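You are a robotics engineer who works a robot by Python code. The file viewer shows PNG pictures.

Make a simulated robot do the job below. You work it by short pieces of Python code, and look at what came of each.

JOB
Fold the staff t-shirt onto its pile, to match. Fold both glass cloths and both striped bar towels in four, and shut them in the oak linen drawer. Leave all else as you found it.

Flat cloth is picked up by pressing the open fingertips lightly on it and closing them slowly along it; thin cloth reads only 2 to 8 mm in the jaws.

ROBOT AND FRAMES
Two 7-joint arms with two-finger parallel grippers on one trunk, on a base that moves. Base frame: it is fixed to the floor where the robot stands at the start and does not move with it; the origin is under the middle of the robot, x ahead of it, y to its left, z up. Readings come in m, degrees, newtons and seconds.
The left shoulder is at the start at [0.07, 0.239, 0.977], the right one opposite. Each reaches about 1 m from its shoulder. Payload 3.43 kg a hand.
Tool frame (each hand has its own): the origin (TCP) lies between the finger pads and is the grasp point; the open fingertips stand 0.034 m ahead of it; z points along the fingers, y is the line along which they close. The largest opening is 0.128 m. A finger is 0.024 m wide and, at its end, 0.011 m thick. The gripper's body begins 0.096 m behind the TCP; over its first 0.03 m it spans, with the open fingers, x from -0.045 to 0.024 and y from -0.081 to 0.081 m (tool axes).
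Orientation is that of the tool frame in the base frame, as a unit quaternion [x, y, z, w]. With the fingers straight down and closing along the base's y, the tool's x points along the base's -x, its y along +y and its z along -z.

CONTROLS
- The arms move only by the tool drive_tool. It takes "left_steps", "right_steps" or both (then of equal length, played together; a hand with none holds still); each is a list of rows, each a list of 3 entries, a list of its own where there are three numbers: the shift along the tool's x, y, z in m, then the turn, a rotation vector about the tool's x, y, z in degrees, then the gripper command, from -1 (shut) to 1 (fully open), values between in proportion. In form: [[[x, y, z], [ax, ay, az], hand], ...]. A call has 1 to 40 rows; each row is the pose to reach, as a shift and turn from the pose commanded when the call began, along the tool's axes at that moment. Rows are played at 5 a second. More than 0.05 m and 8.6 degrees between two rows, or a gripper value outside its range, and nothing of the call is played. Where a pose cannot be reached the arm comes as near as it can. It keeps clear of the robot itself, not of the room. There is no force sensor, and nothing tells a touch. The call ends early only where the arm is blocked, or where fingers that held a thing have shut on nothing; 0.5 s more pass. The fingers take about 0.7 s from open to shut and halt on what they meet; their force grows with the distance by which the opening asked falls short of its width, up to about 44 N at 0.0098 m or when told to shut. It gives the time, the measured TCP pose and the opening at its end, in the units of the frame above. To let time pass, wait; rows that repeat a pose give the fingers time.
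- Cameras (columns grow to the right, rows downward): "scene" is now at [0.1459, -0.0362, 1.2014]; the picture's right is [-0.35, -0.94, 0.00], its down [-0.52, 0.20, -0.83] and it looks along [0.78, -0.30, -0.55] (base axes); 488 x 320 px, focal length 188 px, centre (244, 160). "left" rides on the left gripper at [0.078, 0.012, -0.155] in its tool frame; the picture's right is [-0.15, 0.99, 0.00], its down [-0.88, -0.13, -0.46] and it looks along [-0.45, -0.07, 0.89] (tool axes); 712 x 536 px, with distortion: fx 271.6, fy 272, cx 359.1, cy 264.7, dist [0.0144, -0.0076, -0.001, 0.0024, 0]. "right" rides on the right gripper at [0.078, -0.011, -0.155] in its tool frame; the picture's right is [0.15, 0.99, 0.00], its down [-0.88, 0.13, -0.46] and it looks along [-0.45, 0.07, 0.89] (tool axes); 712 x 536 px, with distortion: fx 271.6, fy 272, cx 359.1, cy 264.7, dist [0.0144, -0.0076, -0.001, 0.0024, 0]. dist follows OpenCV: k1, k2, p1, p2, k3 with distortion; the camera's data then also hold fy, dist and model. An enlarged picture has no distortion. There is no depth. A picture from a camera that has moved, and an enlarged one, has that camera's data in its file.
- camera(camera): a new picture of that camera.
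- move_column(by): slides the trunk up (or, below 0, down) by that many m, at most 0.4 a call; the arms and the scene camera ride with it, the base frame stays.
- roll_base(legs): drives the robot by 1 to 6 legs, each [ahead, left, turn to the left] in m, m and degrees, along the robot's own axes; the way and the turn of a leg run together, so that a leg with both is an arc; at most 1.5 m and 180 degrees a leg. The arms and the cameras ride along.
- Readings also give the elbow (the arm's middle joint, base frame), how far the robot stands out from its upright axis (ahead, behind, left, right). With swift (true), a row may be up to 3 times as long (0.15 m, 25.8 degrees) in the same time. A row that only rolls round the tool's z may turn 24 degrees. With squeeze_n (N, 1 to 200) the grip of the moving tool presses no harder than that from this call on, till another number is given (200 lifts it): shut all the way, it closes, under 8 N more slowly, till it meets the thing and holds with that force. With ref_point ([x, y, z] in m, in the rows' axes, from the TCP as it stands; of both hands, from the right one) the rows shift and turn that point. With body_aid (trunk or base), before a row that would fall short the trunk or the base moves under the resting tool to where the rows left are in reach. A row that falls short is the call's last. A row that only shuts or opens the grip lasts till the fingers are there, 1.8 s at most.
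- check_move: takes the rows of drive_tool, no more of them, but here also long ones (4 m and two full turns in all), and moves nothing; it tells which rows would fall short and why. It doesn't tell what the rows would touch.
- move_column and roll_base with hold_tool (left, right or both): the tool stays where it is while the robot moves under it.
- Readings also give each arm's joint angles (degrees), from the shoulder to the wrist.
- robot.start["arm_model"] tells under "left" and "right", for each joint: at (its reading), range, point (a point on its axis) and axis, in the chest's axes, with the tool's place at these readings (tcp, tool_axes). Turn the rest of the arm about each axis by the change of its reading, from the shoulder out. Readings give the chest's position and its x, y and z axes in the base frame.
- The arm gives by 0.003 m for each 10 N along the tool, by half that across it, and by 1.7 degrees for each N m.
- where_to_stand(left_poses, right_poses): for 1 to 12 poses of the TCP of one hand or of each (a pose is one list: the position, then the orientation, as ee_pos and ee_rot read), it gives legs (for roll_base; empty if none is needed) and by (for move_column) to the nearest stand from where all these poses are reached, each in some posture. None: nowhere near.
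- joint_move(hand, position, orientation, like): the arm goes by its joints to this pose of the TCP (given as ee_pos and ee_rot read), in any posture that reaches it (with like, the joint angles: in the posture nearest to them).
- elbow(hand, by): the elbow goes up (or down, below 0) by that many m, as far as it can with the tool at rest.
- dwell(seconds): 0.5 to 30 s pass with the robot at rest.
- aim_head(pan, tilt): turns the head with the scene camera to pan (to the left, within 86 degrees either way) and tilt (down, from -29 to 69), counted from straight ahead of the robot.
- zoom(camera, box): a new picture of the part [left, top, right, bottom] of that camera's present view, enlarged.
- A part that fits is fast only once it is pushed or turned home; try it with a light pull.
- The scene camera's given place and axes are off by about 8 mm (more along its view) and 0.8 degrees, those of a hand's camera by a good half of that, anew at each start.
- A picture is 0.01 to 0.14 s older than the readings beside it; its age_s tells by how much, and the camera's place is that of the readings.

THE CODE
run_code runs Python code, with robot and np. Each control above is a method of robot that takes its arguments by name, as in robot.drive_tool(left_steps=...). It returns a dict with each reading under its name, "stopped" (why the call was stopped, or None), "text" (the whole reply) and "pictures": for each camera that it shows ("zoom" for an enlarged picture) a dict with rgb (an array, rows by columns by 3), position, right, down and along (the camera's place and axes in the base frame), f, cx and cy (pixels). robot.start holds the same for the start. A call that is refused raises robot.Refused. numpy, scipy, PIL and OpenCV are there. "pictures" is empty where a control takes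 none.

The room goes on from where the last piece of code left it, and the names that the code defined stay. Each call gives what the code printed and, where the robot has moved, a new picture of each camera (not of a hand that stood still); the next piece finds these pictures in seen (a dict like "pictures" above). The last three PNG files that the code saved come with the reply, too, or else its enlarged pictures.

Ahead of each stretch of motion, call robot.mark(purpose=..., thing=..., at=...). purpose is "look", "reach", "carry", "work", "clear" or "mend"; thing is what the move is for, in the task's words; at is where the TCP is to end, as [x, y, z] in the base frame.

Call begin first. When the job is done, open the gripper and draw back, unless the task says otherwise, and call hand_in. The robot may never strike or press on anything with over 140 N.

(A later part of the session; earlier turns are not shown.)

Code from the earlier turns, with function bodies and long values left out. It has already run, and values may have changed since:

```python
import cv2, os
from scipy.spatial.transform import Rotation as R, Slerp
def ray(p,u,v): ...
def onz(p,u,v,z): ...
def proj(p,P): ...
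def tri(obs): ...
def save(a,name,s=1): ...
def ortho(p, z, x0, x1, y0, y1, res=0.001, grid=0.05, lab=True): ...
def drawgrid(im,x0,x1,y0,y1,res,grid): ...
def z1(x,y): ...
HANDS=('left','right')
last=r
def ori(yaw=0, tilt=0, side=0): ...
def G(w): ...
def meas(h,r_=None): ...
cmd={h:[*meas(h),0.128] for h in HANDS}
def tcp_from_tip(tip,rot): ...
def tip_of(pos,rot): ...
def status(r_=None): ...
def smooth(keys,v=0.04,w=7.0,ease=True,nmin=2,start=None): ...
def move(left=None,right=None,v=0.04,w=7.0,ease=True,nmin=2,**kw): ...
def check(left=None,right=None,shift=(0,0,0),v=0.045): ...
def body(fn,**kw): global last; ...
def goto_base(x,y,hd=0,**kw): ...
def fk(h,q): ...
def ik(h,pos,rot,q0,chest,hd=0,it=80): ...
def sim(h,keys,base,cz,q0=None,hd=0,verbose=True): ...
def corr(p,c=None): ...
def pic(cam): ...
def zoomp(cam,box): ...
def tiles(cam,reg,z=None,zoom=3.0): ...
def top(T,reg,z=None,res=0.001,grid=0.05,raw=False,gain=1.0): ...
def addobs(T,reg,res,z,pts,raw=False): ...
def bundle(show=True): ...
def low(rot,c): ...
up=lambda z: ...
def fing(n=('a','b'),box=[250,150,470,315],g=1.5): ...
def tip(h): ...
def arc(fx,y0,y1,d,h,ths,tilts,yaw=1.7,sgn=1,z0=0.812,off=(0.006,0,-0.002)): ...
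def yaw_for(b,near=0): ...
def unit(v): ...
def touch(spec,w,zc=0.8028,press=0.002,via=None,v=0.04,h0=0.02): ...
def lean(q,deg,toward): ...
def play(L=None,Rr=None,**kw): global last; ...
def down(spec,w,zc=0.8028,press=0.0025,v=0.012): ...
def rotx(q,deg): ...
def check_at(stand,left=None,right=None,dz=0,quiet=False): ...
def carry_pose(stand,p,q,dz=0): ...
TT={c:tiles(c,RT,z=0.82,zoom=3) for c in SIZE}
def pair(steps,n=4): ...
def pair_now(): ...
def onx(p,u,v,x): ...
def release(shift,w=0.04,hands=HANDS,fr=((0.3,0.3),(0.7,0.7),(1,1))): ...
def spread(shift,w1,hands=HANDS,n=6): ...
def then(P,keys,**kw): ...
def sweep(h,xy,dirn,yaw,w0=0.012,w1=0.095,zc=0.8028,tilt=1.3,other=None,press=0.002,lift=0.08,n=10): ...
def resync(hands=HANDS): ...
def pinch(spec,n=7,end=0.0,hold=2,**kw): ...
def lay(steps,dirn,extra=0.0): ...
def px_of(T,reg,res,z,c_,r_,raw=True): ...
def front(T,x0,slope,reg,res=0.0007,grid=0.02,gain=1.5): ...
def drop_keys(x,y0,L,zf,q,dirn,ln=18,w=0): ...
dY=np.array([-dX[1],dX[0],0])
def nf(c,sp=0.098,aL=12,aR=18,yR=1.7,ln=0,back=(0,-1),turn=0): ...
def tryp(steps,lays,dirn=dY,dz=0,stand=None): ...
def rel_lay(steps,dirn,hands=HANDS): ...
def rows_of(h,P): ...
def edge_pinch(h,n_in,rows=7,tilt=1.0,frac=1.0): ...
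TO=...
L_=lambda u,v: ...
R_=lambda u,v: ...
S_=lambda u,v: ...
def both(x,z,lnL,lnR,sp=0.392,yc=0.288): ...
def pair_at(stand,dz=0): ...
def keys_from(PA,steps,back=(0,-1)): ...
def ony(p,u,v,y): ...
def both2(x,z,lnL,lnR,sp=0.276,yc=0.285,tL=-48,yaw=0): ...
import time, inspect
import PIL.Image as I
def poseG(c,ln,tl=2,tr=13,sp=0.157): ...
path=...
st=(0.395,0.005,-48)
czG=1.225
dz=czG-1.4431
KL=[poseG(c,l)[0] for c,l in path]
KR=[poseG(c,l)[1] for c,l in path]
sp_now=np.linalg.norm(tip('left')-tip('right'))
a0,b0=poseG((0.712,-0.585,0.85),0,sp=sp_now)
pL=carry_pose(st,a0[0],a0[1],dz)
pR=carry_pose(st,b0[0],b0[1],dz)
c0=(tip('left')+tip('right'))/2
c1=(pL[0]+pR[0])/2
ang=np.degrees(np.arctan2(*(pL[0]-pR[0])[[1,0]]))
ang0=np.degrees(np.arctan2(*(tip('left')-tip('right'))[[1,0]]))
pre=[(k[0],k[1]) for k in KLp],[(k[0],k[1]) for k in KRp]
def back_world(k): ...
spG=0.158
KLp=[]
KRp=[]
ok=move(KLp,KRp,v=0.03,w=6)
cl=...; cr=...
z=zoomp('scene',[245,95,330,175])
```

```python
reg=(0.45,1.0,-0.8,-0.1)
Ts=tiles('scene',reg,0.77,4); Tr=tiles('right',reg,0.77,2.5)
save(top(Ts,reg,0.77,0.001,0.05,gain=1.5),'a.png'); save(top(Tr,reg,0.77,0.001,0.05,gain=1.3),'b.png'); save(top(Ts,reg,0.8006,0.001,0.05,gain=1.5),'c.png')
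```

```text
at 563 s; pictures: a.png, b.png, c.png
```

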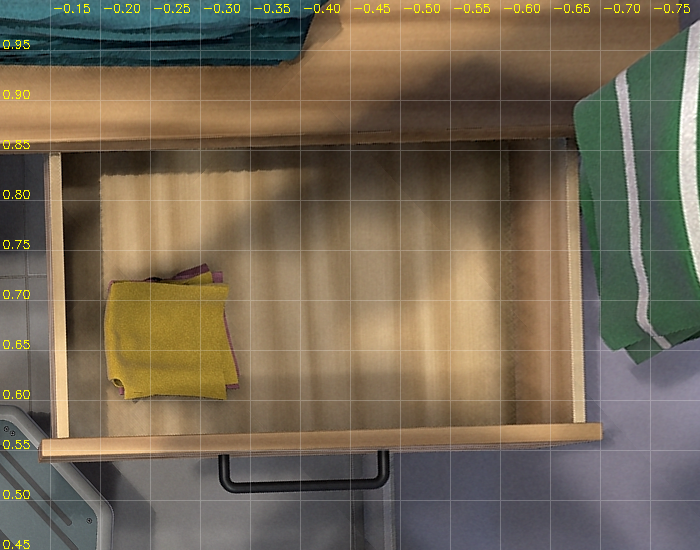

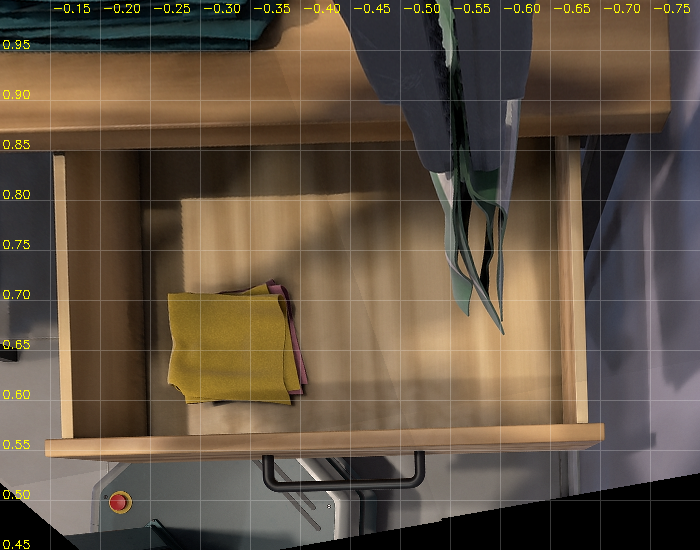

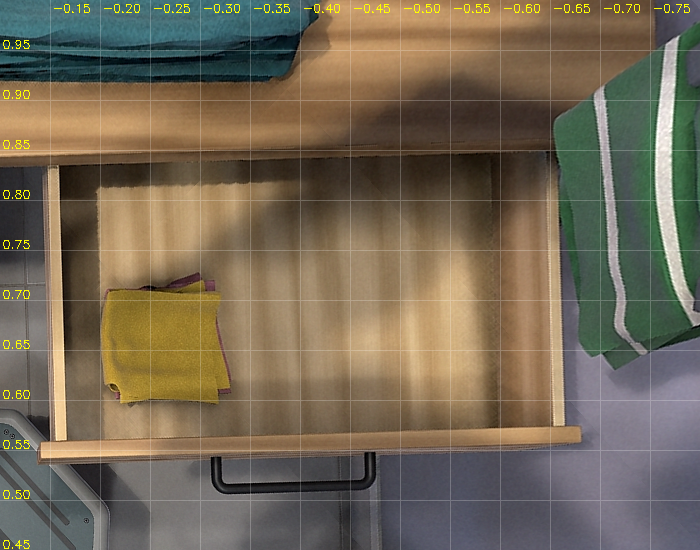

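```python
robot.mark(purpose='carry',thing='green striped bar towel',at=[0.79,-0.47,0.715])
body(robot.move_column,by=-0.225)
status()
err={h:tip_of(*meas(h))-tip(h) for h in HANDS}; print(err)
steps=[((0.717,-0.61,0.795),0),((0.7168,-0.597,0.772),7),((0.716,-0.571,0.752),14),((0.7152,-0.541,0.727),19),((0.7145,-0.513,0.703),22),((0.7138,-0.486,0.685),24)]
KL=[(poseG(c,l,2,14,0.155)[0][0]-err['left']*0.8,poseG(c,l,2,14,0.155)[0][1],0) for c,l in steps]
KR=[(poseG(c,l,2,14,0.155)[1][0]-err['right']*0.8,poseG(c,l,2,14,0.155)[1][1],0) for c,l in steps]
check(KL,KR)
```

```text
left tip [ 0.7898 -0.5837  0.8389] meas-cmd mm [-6.1 -1.7 -5.5] rot err 1.1 w 0.0035 J [89.6, -8.3, -114.3, 48.2, 109.1, -71.9, 102.9] elb [0.833, -0.26, 1.209]
right tip [ 0.6354 -0.5866  0.8444] meas-cmd mm [-4.3  2.5  0.7] rot err 1.0 w 0.0048 J [101.5, 44.7, -125.8, 111.3, -97.9, 47.1, -161.9] elb [0.272, -0.639, 1.271]
t 565.6 base [0.3945, -0.0016, -47.6] chest [0.3962, -0.0046, 1.225] stopped None
{'left': array([-0.0064, -0.0011, -0.0054]), 'right': array([-0.0038,  0.0024,  0.0008])}
every row is in reach
at 566 s; pictures: scene, right, left
```

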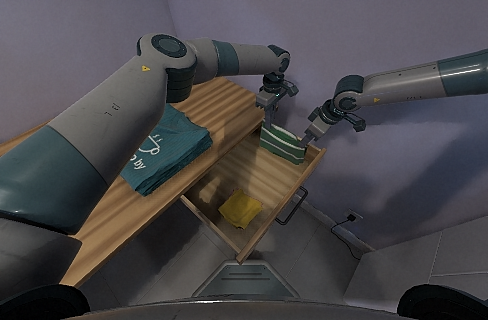

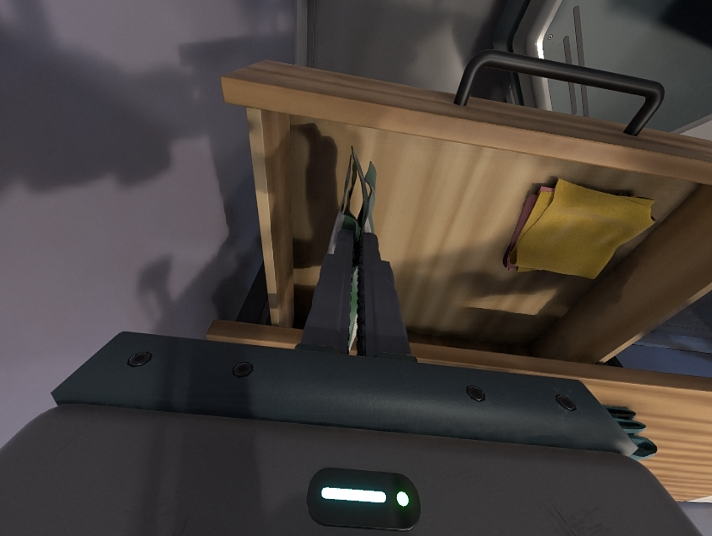

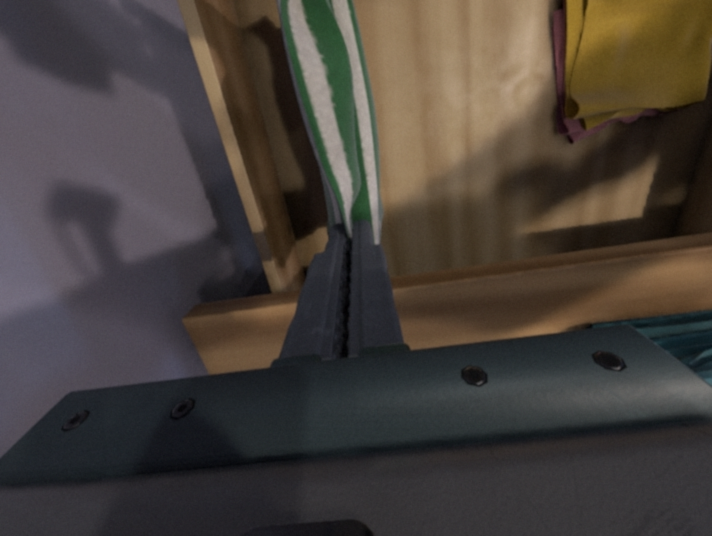

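```python
eL=np.array([-0.0035,-0.001,-0.0045]); eR=np.array([-0.003,0.002,0.0])
KL=[(poseG(c,l,2,14,0.155)[0][0]-eL,poseG(c,l,2,14,0.155)[0][1],0) for c,l in steps]
KR=[(poseG(c,l,2,14,0.155)[1][0]-eR,poseG(c,l,2,14,0.155)[1][1],0) for c,l in steps]
ok=move(KL,KR,v=0.016,w=4)
status()
time.sleep(1)
z=zoomp('scene',[205,130,325,225]); save(z['rgb'],'z.png',2)
```

```text
left tip [ 0.7896 -0.4801  0.685 ] meas-cmd mm [-4.9  2.1 -4.2] rot err 1.1 w 0.0034 J [77.3, 15.1, -118.2, 90.3, 55.4, -42.0, 143.9] elb [0.954, -0.133, 1.115]
right tip [ 0.6387 -0.4878  0.6856] meas-cmd mm [-1.   2.6  0.5] rot err 1.0 w 0.0048 J [74.2, 28.2, -124.9, 118.4, -153.1, 75.7, -117.7] elb [0.383, -0.606, 1.099]
t 570.9 base [0.3945, -0.0016, -47.6] chest [0.3966, -0.0029, 1.2223] stopped None
at 571 s; pictures: scene, right, left, z.png
```

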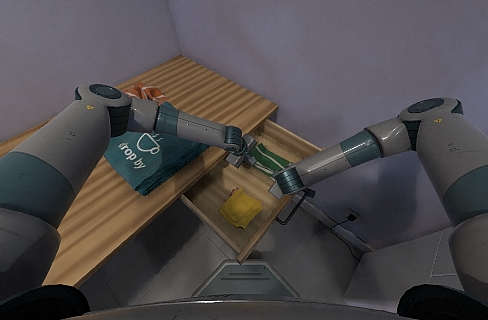

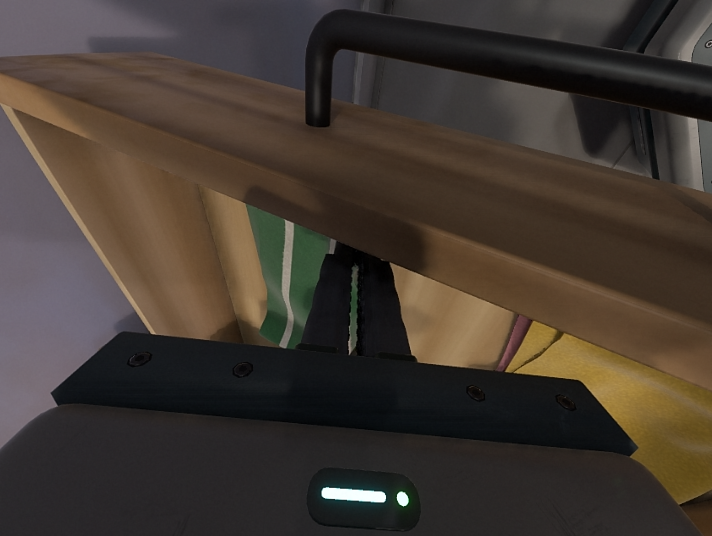

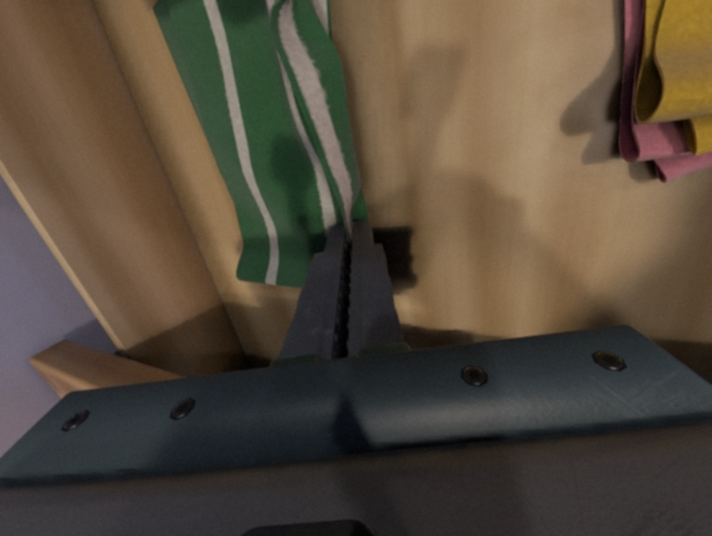

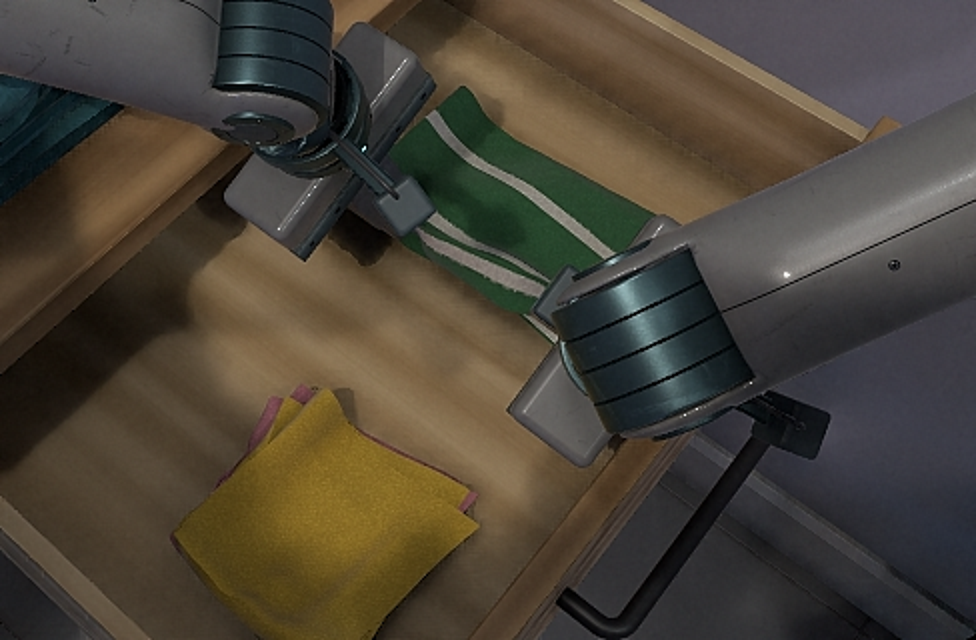

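```python
robot.mark(purpose='clear',thing='green striped bar towel',at=[0.785,-0.40,0.78])
K=rel_lay([(0.003,0.001,-1,0.010),(0.008,0.003,-3,0.022),(0.016,0.007,-6,0.028),(0.028,0.012,-10,0.030),(0.044,0.016,-14,0.030),(0.062,0.021,-18,0.030),(0.076,0.04,-22,0.03),(0.08,0.07,-24,0.03)],dY)
check(K['left'],K['right'])
ok=move(v=0.009,w=3,**K)
status()
time.sleep(1)
z=zoomp('scene',[205,130,325,225]); save(z['rgb'],'z.png',2)
```

```text
every row is in reach
left tip [ 0.7889 -0.4014  0.7561] meas-cmd mm [-3.5  0.8 -3.4] rot err 0.9 w 0.0284 J [88.4, 13.2, -119.0, 93.3, 88.6, -60.0, 129.2] elb [0.955, -0.153, 1.195]
right tip [ 0.6367 -0.4068  0.7548] meas-cmd mm [-0.7  3.8 -0.3] rot err 1.0 w 0.0308 J [81.5, 34.1, -118.0, 126.6, -130.3, 60.5, -123.6] elb [0.351, -0.627, 1.153]
t 575.1 base [0.3945, -0.0016, -47.6] chest [0.3967, -0.0031, 1.222] stopped None
at 575 s; pictures: scene, right, left, z.png
```

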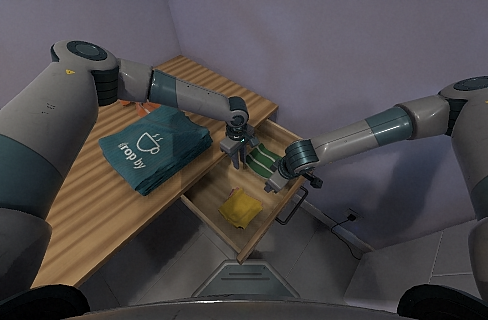

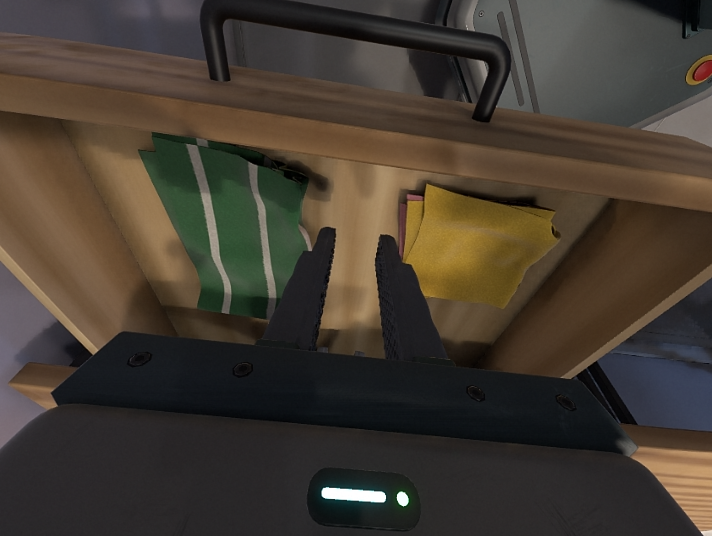

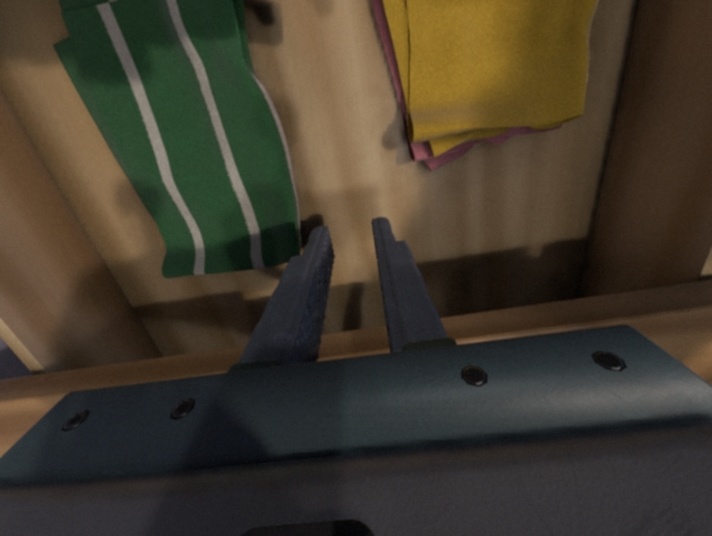

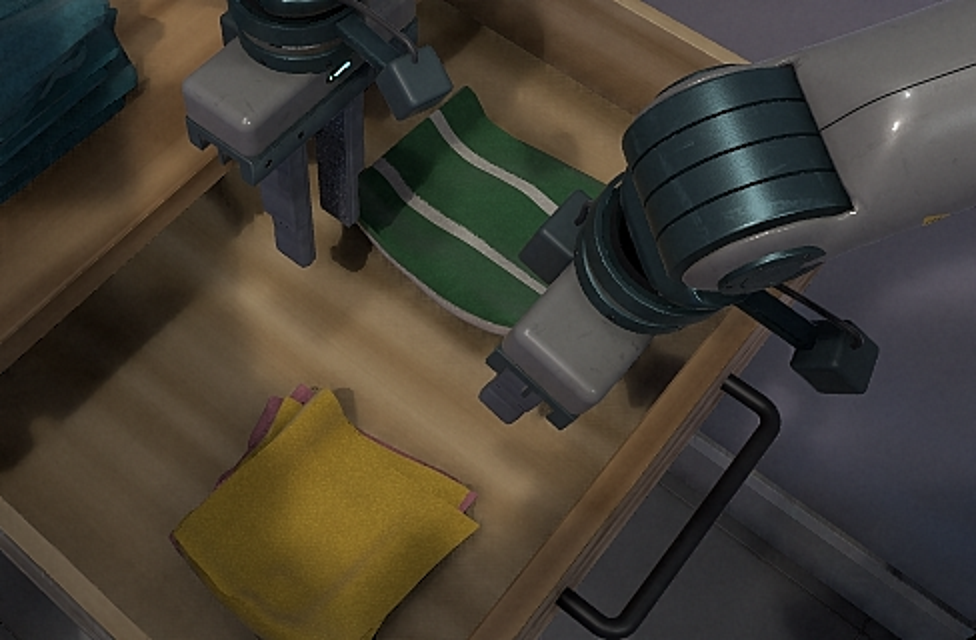

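```python
reg=(0.56,0.90,-0.68,-0.34)
Tr=tiles('right',reg,0.68,2.5); Tl=tiles('left',reg,0.68,2.5)
save(top(Tr,reg,0.68,0.0005,0.05,gain=1.6),'a.png'); save(top(Tl,reg,0.68,0.0005,0.05,gain=1.6),'b.png')
z=zoomp('right',[120,100,360,280]); save(np.clip(z['rgb']*2.0,0,255).astype(np.uint8),'z.png')
```

```text
at 575 s; pictures: a.png, b.png, z.png
```

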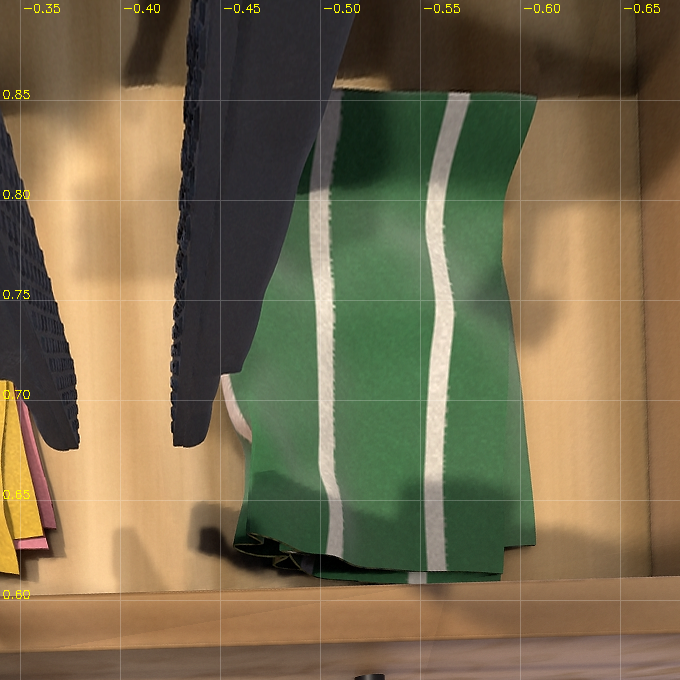

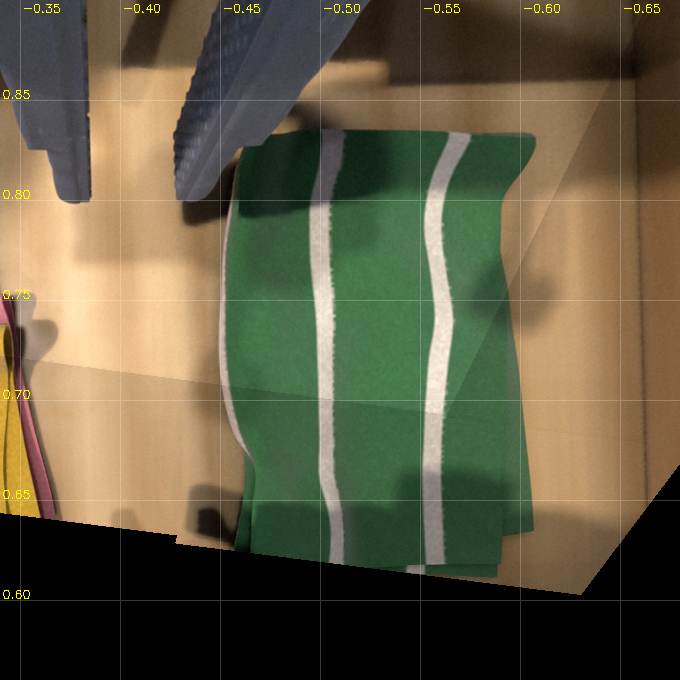

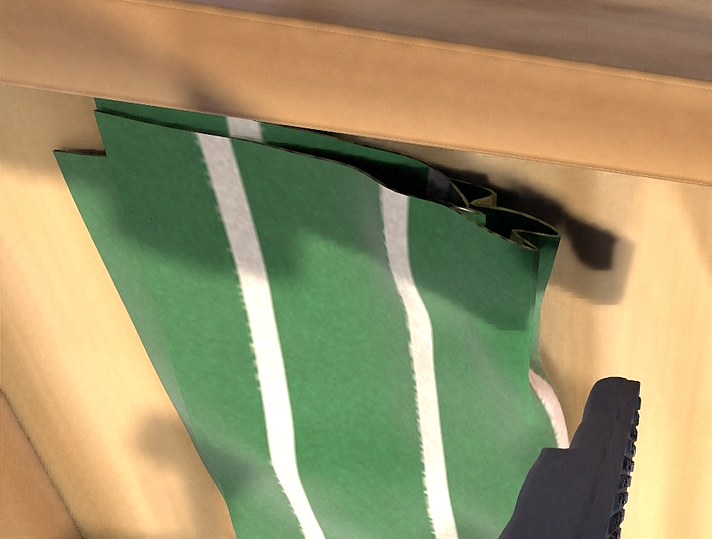

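```python
regO=(1.12,1.58,-0.55,-0.12)
save(top(TO,regO,0.805,0.0006,0.05,gain=1.2),'a.png'); save(top(TT,regO,0.805,0.0006,0.05,gain=1.2),'b.png')
print(TO[0]['position'],TT[0]['position'])
print(robot.start['arm_model']['right'])
```

```text
Traceback (most recent call last):
  File "code182", line 2, in <module>
    save(top(TO,regO,0.805,0.0006,0.05,gain=1.2),'a.png'); save(top(TT,regO,0.805,0.0006,0.05,gain=1.2),'b.png')
         ~~~^^^^^^^^^^^^^^^^^^^^^^^^^^^^^^^^^^^^
  File "code11", line 34, in top
    p=p if raw else corr(p)
                    ~~~~^^^
  File "code11", line 5, in corr
    c=CORR[p['cam']] if c is None else c
           ~^^^^^^^
TypeError: string indices must be integers, not 'str'
at 575 s; pictures: none, as the robot has not moved
```

```python
for n in ['TO','TT']:
    v=globals()[n]; print(n,type(v),list(v.keys()) if isinstance(v,dict) else len(v))
def flat(v):
    return v
i=0
for n in ['TO','TT']:
    v=globals()[n]
    items=v.items() if isinstance(v,dict) else [('x',v)]
    for k,T in items:
        try:
            print(n,k,T[0]['cam'],T[0]['position'],len(T))
            save(top(T,regO,0.805,0.0006,0.05,gain=1.2),'o%d.png'%i); i+=1
        except Exception as e: print(n,k,'err',e)
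```

```text
TO <class 'dict'> ['scene', 'left']
TT <class 'dict'> ['scene', 'left', 'right']
TO scene scene [0.7835 0.0184 1.6384] 3
TO left left [1.2934 0.3287 1.193 ] 3
TT scene scene [ 0.6937 -0.1713  1.5725] 2
TT left left [ 1.3466 -0.0971  1.216 ] 10
TT right right [ 1.1532 -0.2283  1.2177] 5
at 575 s; pictures: o2.png, o3.png, o4.png
```

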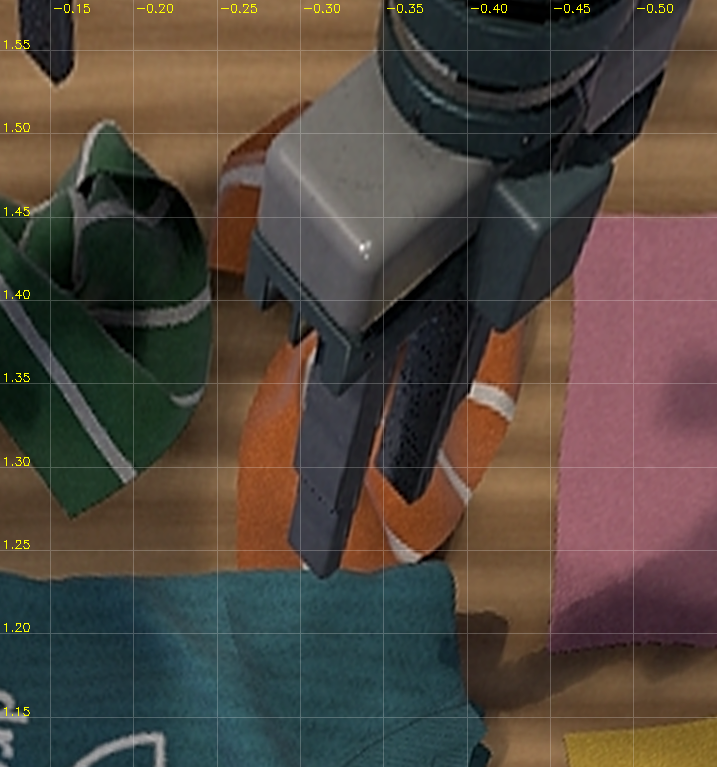

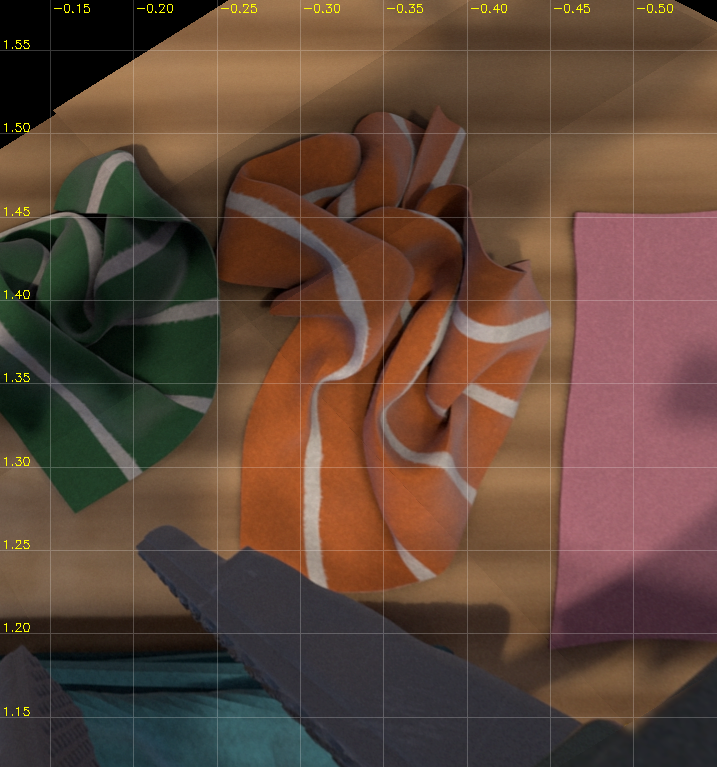

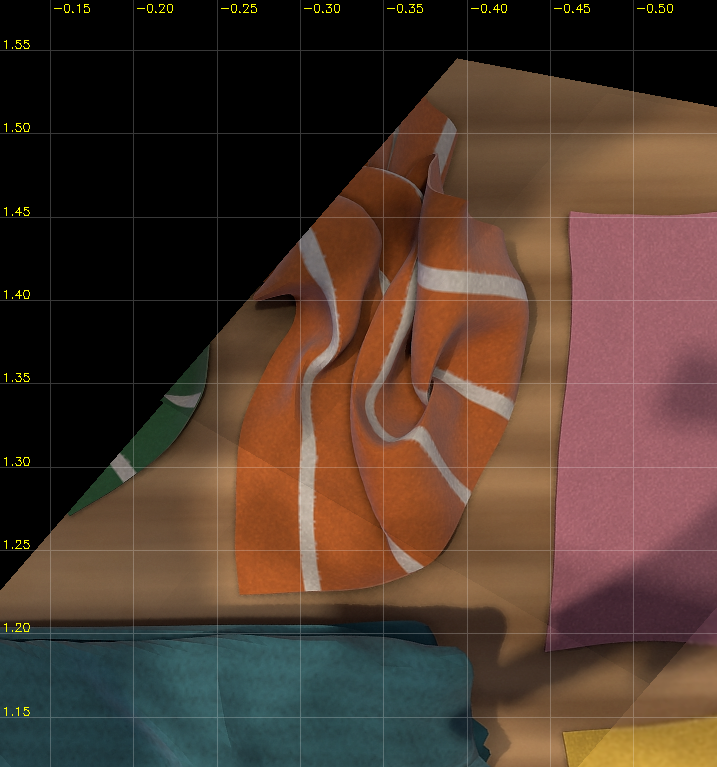

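```python
def view(T,P,half=0.08,n=560,gain=1.5):
    """virtual pinhole view of the tiles T, aimed at the point P"""
    p0=corr(T[0]); c=np.array(p0['position']); a=unit(np.array(P)-c); r=unit(np.cross(a,[0,0,1.0])); d=np.cross(a,r); dist=np.linalg.norm(np.array(P)-c); f=n/2/(half/dist)
    U,V=np.meshgrid(np.arange(n)+0.5,np.arange(n)+0.5); Q=c+dist*(a+((U.ravel()-n/2)/f)[:,None]*r+((V.ravel()-n/2)/f)[:,None]*d); im=np.zeros((n,n,3),np.uint8)
    for p in T:
        p=corr(p); uv=proj(p,Q)-0.5; H,W=p['rgb'].shape[:2]; dep=(Q-p['position'])@p['along']
        ok=((dep>0)&(uv[:,0]>=1)&(uv[:,0]<W-2)&(uv[:,1]>=1)&(uv[:,1]<H-2)).reshape(n,n); uv=np.clip(uv,-10,2000).reshape(n,n,2).astype(np.float32)
        a_=cv2.remap(np.ascontiguousarray(p['rgb']).astype(np.uint8),uv[...,0],uv[...,1],cv2.INTER_CUBIC); im[ok]=a_[ok]
    im=np.clip(im*float(gain),0,255).astype(np.uint8)
    return dict(rgb=im,position=c,right=r,down=d,along=a,f=f,cx=n/2,cy=n/2)
def rays(obs):
    A=np.zeros((3,3)); b=np.zeros(3); L=[]
    for p,u,v in obs:
        d=unit(p['along']+p['right']*(u-p['cx'])/p['f']+p['down']*(v-p['cy'])/p['f']); M=np.eye(3)-np.outer(d,d); A+=M; b+=M@p['position']; L.append((M,p['position']))
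    X=np.linalg.solve(A,b); return np.round(X,4),[round(1000*float(np.linalg.norm(M@(X-c))),1) for M,c in L]
Pc=(1.40,-0.40,0.83)
V1=view(TT['left'],Pc,0.11); V2=view(TT['right'],Pc,0.11); V3=view(TO['left'],Pc,0.11); V4=view(TO['scene'],Pc,0.11)
save(np.hstack([V1['rgb'],V2['rgb']]),'a.png'); save(np.hstack([V3['rgb'],V4['rgb']]),'b.png')
```

```text
at 575 s; pictures: a.png, b.png
```

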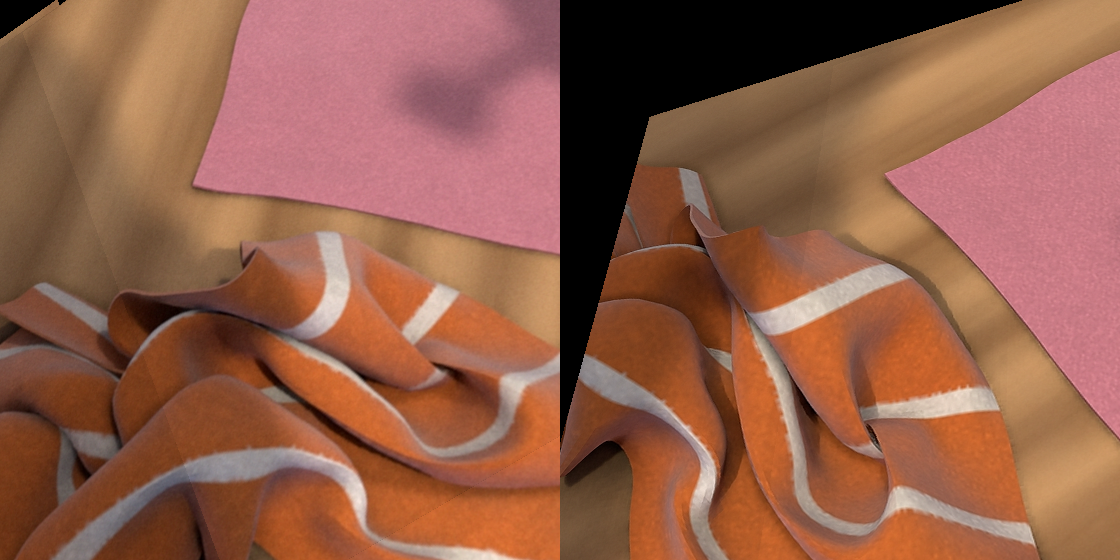

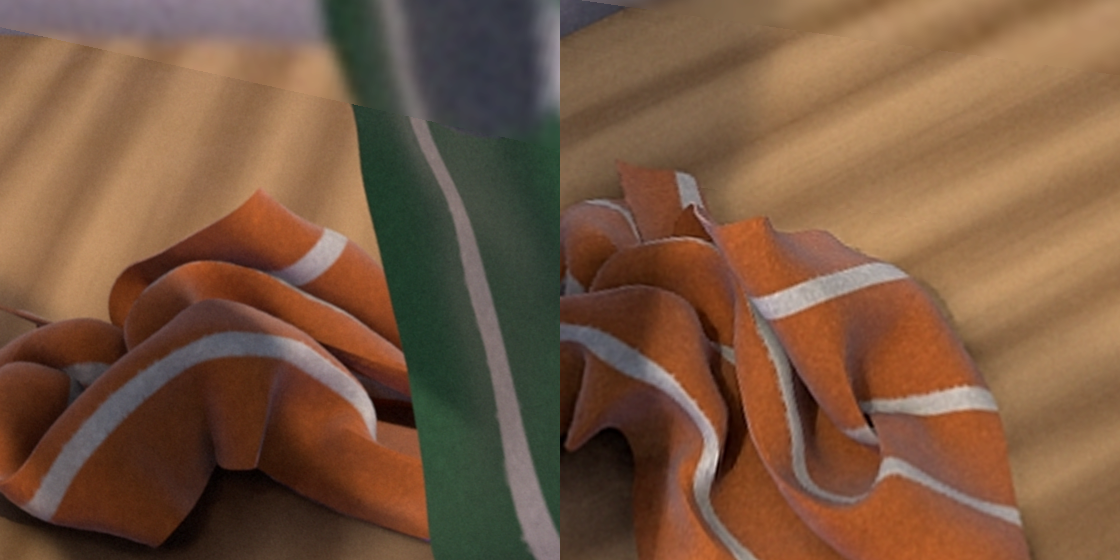

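```python
print('stripe5 end',rays([(V1,329,232),(V2,900-560,270),(V3,337,234),(V4,905-560,271)]))
print('stripe4 end',rays([(V1,448,287),(V2,996-560,398),(V4,996-560,397)]))
print('corner',rays([(V1,242,241),(V2,832-560,231),(V4,828-560,231)]))
print('peak',rays([(V1,256,250),(V2,762-560,227),(V3,260,189),(V4,768-560,216)]))
print('long edge bend',rays([(V1,120,292),(V2,690-560,206),(V3,122,272),(V4,695-560,205)]))
print('stripe5 inner',rays([(V1,305,333),(V2,760-560,322),(V4,760-560,310)]))
print('C3 corner',rays([(V1,0,315),(V4,620-560,160)]))
```

```text
stripe5 end (array([ 1.3815, -0.4166,  0.8432]), [2.3, 1.3, 1.9, 1.5])
stripe4 end (array([ 1.334 , -0.4287,  0.8048]), [1.0, 1.1, 0.2])
corner (array([ 1.4161, -0.4065,  0.8408]), [1.1, 1.0, 1.2])
peak (array([ 1.4023, -0.3687,  0.8827]), [0.9, 0.9, 0.6, 0.4])
long edge bend (array([ 1.4548, -0.3674,  0.8457]), [2.3, 1.5, 1.0, 1.1])
stripe5 inner (array([ 1.3815, -0.3524,  0.8608]), [1.5, 0.1, 1.6])
C3 corner (array([ 1.5003, -0.3593,  0.8353]), [0.7, 0.7])
at 575 s; pictures: none, as the robot has not moved
```

```python
am=robot.start['arm_model']
print(am['right'].keys() if isinstance(am['right'],dict) else am['right'])
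print(am['right'])
for zz in (0.2,0.3,0.4,0.5): print(zz,onz(cr,650,45,zz),onz(cr,712,45,zz),onz(cr,640,5,zz),onz(cr,655,73,zz))
z=pic('right'); save(np.clip(cr['rgb'][0:200,440:712]*2.5,0,255).astype(np.uint8),'a.png',3)
```

```text
dict_keys(['at', 'range', 'point', 'axis', 'slides', 'tcp', 'tool_axes'])
{'at': [119.49, 70.53, -95.43, 134.54, -67.34, 98.86, -114.66], 'range': [[-66.0, 170.0], [-23.0, 147.0], [-147.0, 147.0], [2.0, 144.0], [-164.0, 164.0], [-115.0, 115.0], [-172.0, 172.0]], 'point': [[0.0663, -0.162, 0.0008], [0.0663, -0.2382, 0.0009], [0.1036, -0.3593, 0.0223], [0.2185, -0.6311, 0.0847], [0.2893, -0.5487, 0.1141], [0.3835, -0.3432, 0.1498], [0.3839, -0.3433, 0.0948]], 'axis': [[0.0, -1.0, 0.0013], [0.4956, -0.0011, -0.8686], [0.2895, -0.9426, 0.1664], [-0.4158, 0.0327, 0.9089], [0.4115, 0.898, 0.1559], [-0.9086, 0.4175, -0.0068], [0.007, -0.0011, -1.0]], 'slides': [False, False, False, False, False, False, False], 'tcp': [0.3851, -0.3434, -0.0862], 'tool_axes': [[-1.0, 0.0003, -0.007], [0.0004, 1.0, -0.0011], [0.007, -0.0011, -1.0]]}
0.2 [0.4245 0.1841 0.2   ] [0.389  0.3551 0.2   ] [0.3565 0.0882 0.2   ] [0.4789 0.2543 0.2   ]
0.3 [0.433 0.108 0.3  ] [0.4009 0.2624 0.3   ] [0.3716 0.0213 0.3   ] [0.4822 0.1714 0.3   ]
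0.4 [0.4415 0.0319 0.4   ] [0.4129 0.1697 0.4   ] [ 0.3867 -0.0455  0.4   ] [0.4855 0.0884 0.4   ]
0.5 [ 0.4501 -0.0443  0.5   ] [0.4249 0.077  0.5   ] [ 0.4019 -0.1123  0.5   ] [0.4887 0.0055 0.5   ]
at 575 s; pictures: a.png
```

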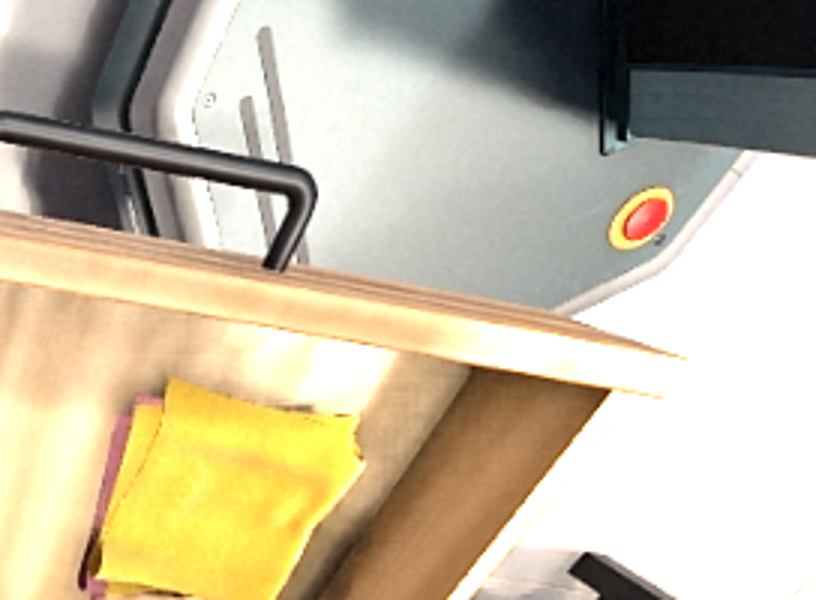

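```python
import linecache
ks=sorted([k for k in linecache.cache if k.startswith('code')],key=lambda s:int(s[4:]))
print(len(ks),ks[-5:])
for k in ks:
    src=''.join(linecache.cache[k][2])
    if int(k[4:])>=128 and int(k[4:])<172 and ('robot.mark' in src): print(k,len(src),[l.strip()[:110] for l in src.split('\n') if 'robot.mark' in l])
```

```text
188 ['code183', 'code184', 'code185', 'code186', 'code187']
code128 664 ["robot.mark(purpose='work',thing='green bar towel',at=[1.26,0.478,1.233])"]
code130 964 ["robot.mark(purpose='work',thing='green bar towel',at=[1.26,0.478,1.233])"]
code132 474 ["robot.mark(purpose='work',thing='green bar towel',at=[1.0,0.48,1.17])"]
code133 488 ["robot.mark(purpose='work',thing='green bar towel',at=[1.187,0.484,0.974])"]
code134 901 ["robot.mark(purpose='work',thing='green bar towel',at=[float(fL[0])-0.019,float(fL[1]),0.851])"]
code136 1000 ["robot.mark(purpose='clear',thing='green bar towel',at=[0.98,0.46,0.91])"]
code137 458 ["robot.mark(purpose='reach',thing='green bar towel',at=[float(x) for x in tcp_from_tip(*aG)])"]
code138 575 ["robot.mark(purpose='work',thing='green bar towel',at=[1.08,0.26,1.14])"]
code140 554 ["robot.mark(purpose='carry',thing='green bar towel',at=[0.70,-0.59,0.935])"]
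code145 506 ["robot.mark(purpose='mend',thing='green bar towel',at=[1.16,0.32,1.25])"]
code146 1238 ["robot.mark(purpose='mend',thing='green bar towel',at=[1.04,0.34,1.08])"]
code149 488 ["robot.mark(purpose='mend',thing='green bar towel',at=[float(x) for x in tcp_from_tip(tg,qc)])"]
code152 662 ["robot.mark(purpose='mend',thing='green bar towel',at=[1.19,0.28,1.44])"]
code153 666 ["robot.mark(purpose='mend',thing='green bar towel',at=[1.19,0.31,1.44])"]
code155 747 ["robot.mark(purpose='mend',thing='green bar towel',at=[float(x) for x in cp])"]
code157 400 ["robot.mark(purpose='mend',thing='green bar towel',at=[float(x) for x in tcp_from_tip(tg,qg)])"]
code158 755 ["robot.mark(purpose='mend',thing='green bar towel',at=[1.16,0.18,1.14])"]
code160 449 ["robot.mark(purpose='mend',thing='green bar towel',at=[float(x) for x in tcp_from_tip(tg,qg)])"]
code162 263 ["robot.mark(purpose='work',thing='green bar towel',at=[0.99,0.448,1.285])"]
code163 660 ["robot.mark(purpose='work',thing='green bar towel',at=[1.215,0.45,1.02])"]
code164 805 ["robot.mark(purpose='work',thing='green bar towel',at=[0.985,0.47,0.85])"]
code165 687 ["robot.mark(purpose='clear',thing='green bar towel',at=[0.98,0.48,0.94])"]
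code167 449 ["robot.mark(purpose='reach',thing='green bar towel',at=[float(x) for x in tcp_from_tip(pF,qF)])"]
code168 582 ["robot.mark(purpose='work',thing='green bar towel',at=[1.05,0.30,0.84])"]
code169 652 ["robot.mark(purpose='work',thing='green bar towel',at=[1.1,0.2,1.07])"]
at 575 s; pictures: none, as the robot has not moved
```

```python
SO=(0.72,0.06,-8)
hl=carry_pose(SO,(1.255,-0.13,0.965),ori(8)); hr=carry_pose(SO,(1.22,-0.33,0.975),ori(-55))
print(hl[0],hr[0])
tl,tr=tip('left'),tip('right')
KL=[(tl+[-0.01,0.0,0.09],cmd['left'][1],0.035),((tl*0.4+hl[0]*0.6)*[1,1,0]+up(0.945),ori(-18),0.04),(hl[0],hl[1],0.04)]
KR=[(tr+[0.0,-0.02,0.09],lean(ori(-5),12,(1,0)),0.035),((tr*0.4+hr[0]*0.6)*[1,1,0]+up(0.945),ori(-48),0.04),(hr[0],hr[1],0.04)]
check(KL,KR)
o=smooth({'left':KL,'right':KR},0.035,7.5); print(len(o['left']))
qq={}
for h in HANDS:
    s_=sim(h,[(tip_of(p,q),q) for p,q,w in o[h]][::2]+[(tip_of(*o[h][-1][:2]),o[h][-1][1])],(0.3945,-0.0016),1.222,hd=-47.6); qq[h]=s_[-1][0]
print('at the stand')
gL=[((1.255,-0.13,0.965),ori(8)),((1.25,-0.24,0.92),ori(0)),((1.24,-0.28,0.80),ori(0))]
gR=[((1.22,-0.33,0.975),ori(-55)),((1.35,-0.41,0.94),ori(-78)),((1.40,-0.41,0.80),ori(-80))]
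a_=sim('left',gL,SO[:2],1.222,q0=qq['left'],hd=SO[2]); b_=sim('right',gR,SO[:2],1.222,q0=qq['right'],hd=SO[2])
check_at(SO,[(k[0],k[1]) for k in [(carry,rot) for carry,rot in gL]],gR)
```

```text
[ 0.6856 -0.489   0.965 ] [ 0.5312 -0.6208  0.975 ]
every row is in reach
17
left [ 0.792 -0.403  0.773] err 0.000 [  89.   14. -117.   95.   88.  -62.  130.] elb [ 0.97 -0.15  1.2 ]
left [ 0.785 -0.403  0.836] err 0.000 [  94.   15. -114.   99.   92.  -66.  131.] elb [ 0.97 -0.15  1.24]
left [ 0.773 -0.408  0.88 ] err 0.000 [  97.   15. -111.  100.   95.  -69.  128.] elb [ 0.96 -0.15  1.26]
left [ 0.754 -0.428  0.916] err 0.000 [  99.   12. -109.   98.   98.  -72.  122.] elb [ 0.95 -0.17  1.28]
left [ 0.734 -0.449  0.94 ] err 0.000 [ 101.    8. -106.   95.  100.  -74.  116.] elb [ 0.93 -0.18  1.29]
left [ 0.719 -0.463  0.951] err 0.000 [ 101.    6. -105.   93.  101.  -76.  112.] elb [ 0.92 -0.2   1.3 ]
left [ 0.705 -0.474  0.959] err 0.000 [ 101.    3. -103.   91.  101.  -77.  108.] elb [ 0.9  -0.21  1.3 ]
left [ 0.692 -0.484  0.964] err 0.000 [ 101.    1. -102.   89.  101.  -78.  103.] elb [ 0.89 -0.22  1.3 ]
left [ 0.686 -0.489  0.965] err 0.000 [ 100.    0. -102.   88.  101.  -79.  101.] elb [ 0.89 -0.22  1.29]
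left [ 0.686 -0.489  0.965] err 0.000 [ 100.    1. -102.   88.  101.  -79.  101.] elb [ 0.89 -0.22  1.29]
right [ 0.637 -0.412  0.768] err 0.000 [  83.   35. -117.  127. -126.   61. -126.] elb [ 0.35 -0.63  1.16]
right [ 0.637 -0.425  0.831] err 0.000 [  90.   37. -114.  129. -116.   63. -125.] elb [ 0.34 -0.64  1.21]
right [ 0.63  -0.45   0.876] err 0.000 [  95.   39. -111.  128. -106.   68. -120.] elb [ 0.33 -0.64  1.24]
right [ 0.606 -0.487  0.913] err 0.000 [  99.   43. -109.  126.  -96.   72. -115.] elb [ 0.3  -0.64  1.27]
right [ 0.58  -0.525  0.939] err 0.000 [ 102.   47. -108.  122.  -89.   77. -110.] elb [ 0.27 -0.64  1.28]
right [ 0.564 -0.555  0.954] err 0.000 [ 103.   50. -107.  119.  -86.   80. -103.] elb [ 0.24 -0.64  1.28]
right [ 0.549 -0.582  0.966] err 0.000 [ 104.   53. -107.  117.  -85.   81.  -93.] elb [ 0.22 -0.64  1.28]
right [ 0.537 -0.607  0.974] err 0.000 [ 105.   55. -107.  114.  -84.   82.  -84.] elb [ 0.2  -0.64  1.28]
right [ 0.531 -0.621  0.975] err 0.000 [ 105.   56. -107.  113.  -84.   83.  -78.] elb [ 0.2  -0.63  1.28]
right [ 0.531 -0.621  0.975] err 0.000 [ 104.   56. -106.  113.  -84.   83.  -78.] elb [ 0.2  -0.63  1.28]
at the stand
left [ 1.255 -0.13   0.965] err 0.000 [ 100.    1. -101.   88.  101.  -79.  101.] elb [1.24 0.2  1.29]
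left [ 1.25 -0.24  0.92] err 0.000 [  93.  -14. -101.   67.   98.  -81.   88.] elb [1.21 0.09 1.24]
left [ 1.24 -0.28  0.8 ] err 0.009 [ 74. -21. -92.  52.  76. -84.  83.] elb [1.17 0.05 1.11]
right [ 1.22  -0.33   0.975] err 0.000 [ 104.   55. -106.  113.  -84.   83.  -77.] elb [ 0.97 -0.56  1.28]
right [ 1.35 -0.41  0.94] err 0.000 [  97.   46. -105.   80.  -83.   81.  -78.] elb [ 1.03 -0.52  1.26]
right [ 1.4  -0.41  0.8 ] err 0.000 [  83.   36. -104.   60.  -85.   72.  -84.] elb [ 1.08 -0.47  1.17]
(0.72, 0.06, -8) every row is in reach
at 575 s; pictures: scene
```

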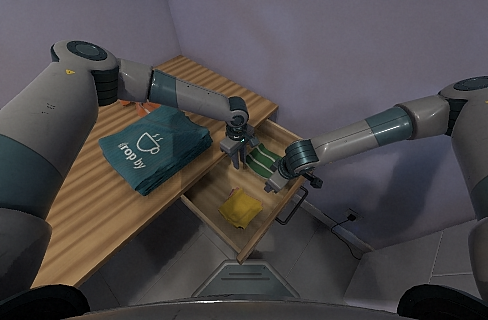

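```python
SO=(0.735,0.055,-16)
HL=((1.27,-0.15,0.975),ori(5)); HR=((1.28,-0.37,0.985),ori(-62))
hl=carry_pose(SO,*HL); hr=carry_pose(SO,*HR); print(hl[0],hr[0])
tl,tr=tip('left'),tip('right')
KL=[(tl+[-0.01,0.0,0.09],cmd['left'][1],0.035),((tl*0.45+hl[0]*0.55)*[1,1,0]+up(0.95),ori(-14),0.036),(hl[0],hl[1],0.036)]
KR=[(tr+[0.0,-0.03,0.09],lean(ori(-8),12,(1,0)),0.035),((tr*0.35+hr[0]*0.65)*[1,1,0]+up(0.955),lean(ori(-48),4,(1,0)),0.045),(hr[0],hr[1],0.055)]
t=check(KL,KR)
gL=[HL,((1.25,-0.24,0.92),ori(0)),((1.24,-0.28,0.80),ori(0))]
gR=[HR,((1.37,-0.41,0.94),ori(-78)),((1.40,-0.41,0.80),ori(-80))]
a_=sim('left',gL,SO[:2],1.222,q0=qq['left'],hd=SO[2]); b_=sim('right',gR,SO[:2],1.222,q0=qq['right'],hd=SO[2])
t2=check_at(SO,gL,gR)
if 'every row' in t and 'every row' in t2:
    robot.mark(purpose='reach',thing='orange striped bar towel',at=[1.27,-0.15,1.01])
    if move(KL,KR,v=0.035,w=7.5):
        status()
        goto_base(*SO); status()
        body(robot.aim_head,pan=-18,tilt=45)
```

```text
[ 0.7428 -0.4565  0.975 ] [ 0.636  -0.6492  0.985 ]
every row is in reach
left [ 1.27  -0.15   0.975] err 0.000 [ 101.    9. -102.   94.  101.  -79.  103.] elb [1.29 0.18 1.3 ]
left [ 1.25 -0.24  0.92] err 0.000 [  95.   -3. -103.   80.   98.  -78.   98.] elb [1.26 0.09 1.25]
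left [ 1.24 -0.28  0.8 ] err 0.000 [  83.  -11. -106.   67.   89.  -74.   95.] elb [1.24 0.04 1.16]
right [ 1.28  -0.37   0.985] err 0.000 [ 102.   42. -105.   95.  -81.   83.  -82.] elb [ 0.99 -0.54  1.29]
right [ 1.37 -0.41  0.94] err 0.000 [  96.   32. -105.   70.  -81.   81.  -82.] elb [ 1.05 -0.5   1.26]
right [ 1.4  -0.41  0.8 ] err 0.000 [  83.   25. -104.   55.  -85.   73.  -87.] elb [ 1.08 -0.45  1.17]
(0.735, 0.055, -16) every row is in reach
left tip [ 0.7393 -0.4586  0.9714] meas-cmd mm [-3.3 -2.8 -3.6] rot err 1.2 w 0.0354 J [103.4, 7.4, -105.1, 91.7, 104.1, -77.2, 101.5] elb [0.918, -0.181, 1.315]
right tip [ 0.6304 -0.6459  0.9849] meas-cmd mm [-6.1  3.3 -0.1] rot err 1.0 w 0.0528 J [105.6, 42.5, -108.4, 96.9, -79.8, 80.2, -81.6] elb [0.289, -0.633, 1.304]
t 579.0 base [0.3945, -0.0016, -47.6] chest [0.3963, -0.0038, 1.2232] stopped None
left tip [ 1.271  -0.1512  0.9714] meas-cmd mm [-1.3 -4.1 -3.6] rot err 1.2 w 0.0354 J [103.4, 7.4, -105.1, 91.7, 104.1, -77.2, 101.5] elb [1.28, 0.179, 1.315]
right tip [ 1.2759 -0.3677  0.9851] meas-cmd mm [-6.9 -0.4 -0.1] rot err 1.0 w 0.0528 J [105.6, 42.5, -108.4, 97.0, -79.8, 80.2, -81.6] elb [0.978, -0.535, 1.304]
t 582.0 base [0.7367, 0.0628, -16.0] chest [0.7413, 0.0583, 1.2232] stopped None
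at 583 s; pictures: scene, right, left
```

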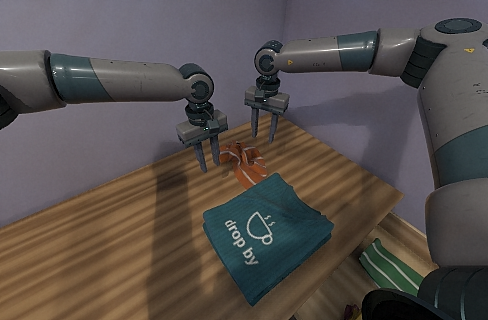

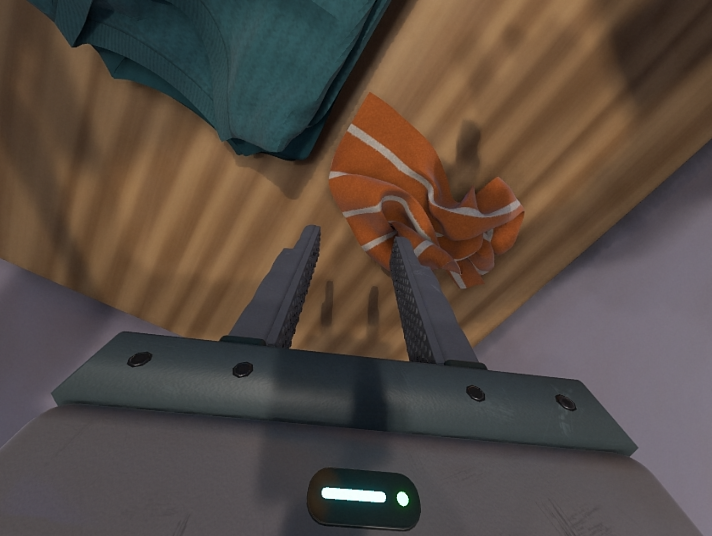

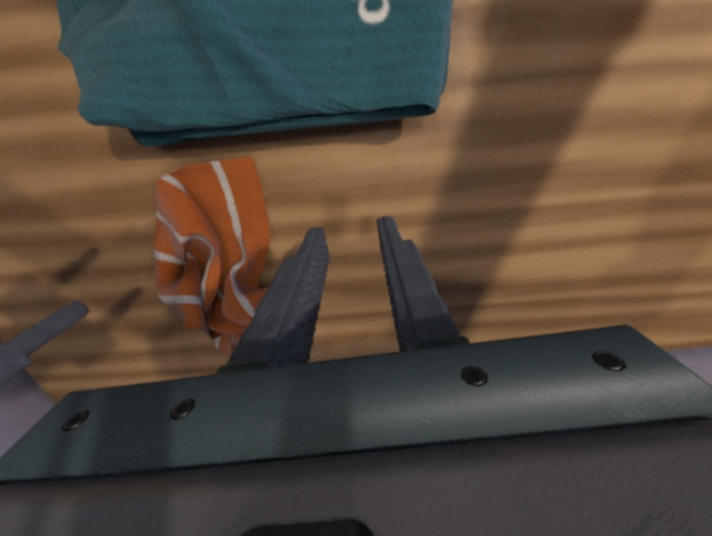

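```python
regO=(1.14,1.54,-0.50,-0.18)
Tl=tiles('left',regO,0.803,4); Tr=tiles('right',regO,0.803,4); Ts=tiles('scene',regO,0.82,5)
save(np.hstack([top(Tl,regO,0.802,0.0006,0.02,gain=1.4),top(Tr,regO,0.802,0.0006,0.02,gain=1.4)]),'a.png')
W1=view(Tl,Pc,0.09); W2=view(Tr,Pc,0.09); W3=view(Ts,Pc,0.09)
save(np.hstack([W1['rgb'],W2['rgb'],W3['rgb']]),'b.png')
Pd=(1.21,-0.28,0.83); U1=view(Tl,Pd,0.10); U2=view(Tr,Pd,0.10); save(np.hstack([U1['rgb'],U2['rgb']]),'c.png')
```

```text
at 583 s; pictures: a.png, b.png, c.png
```

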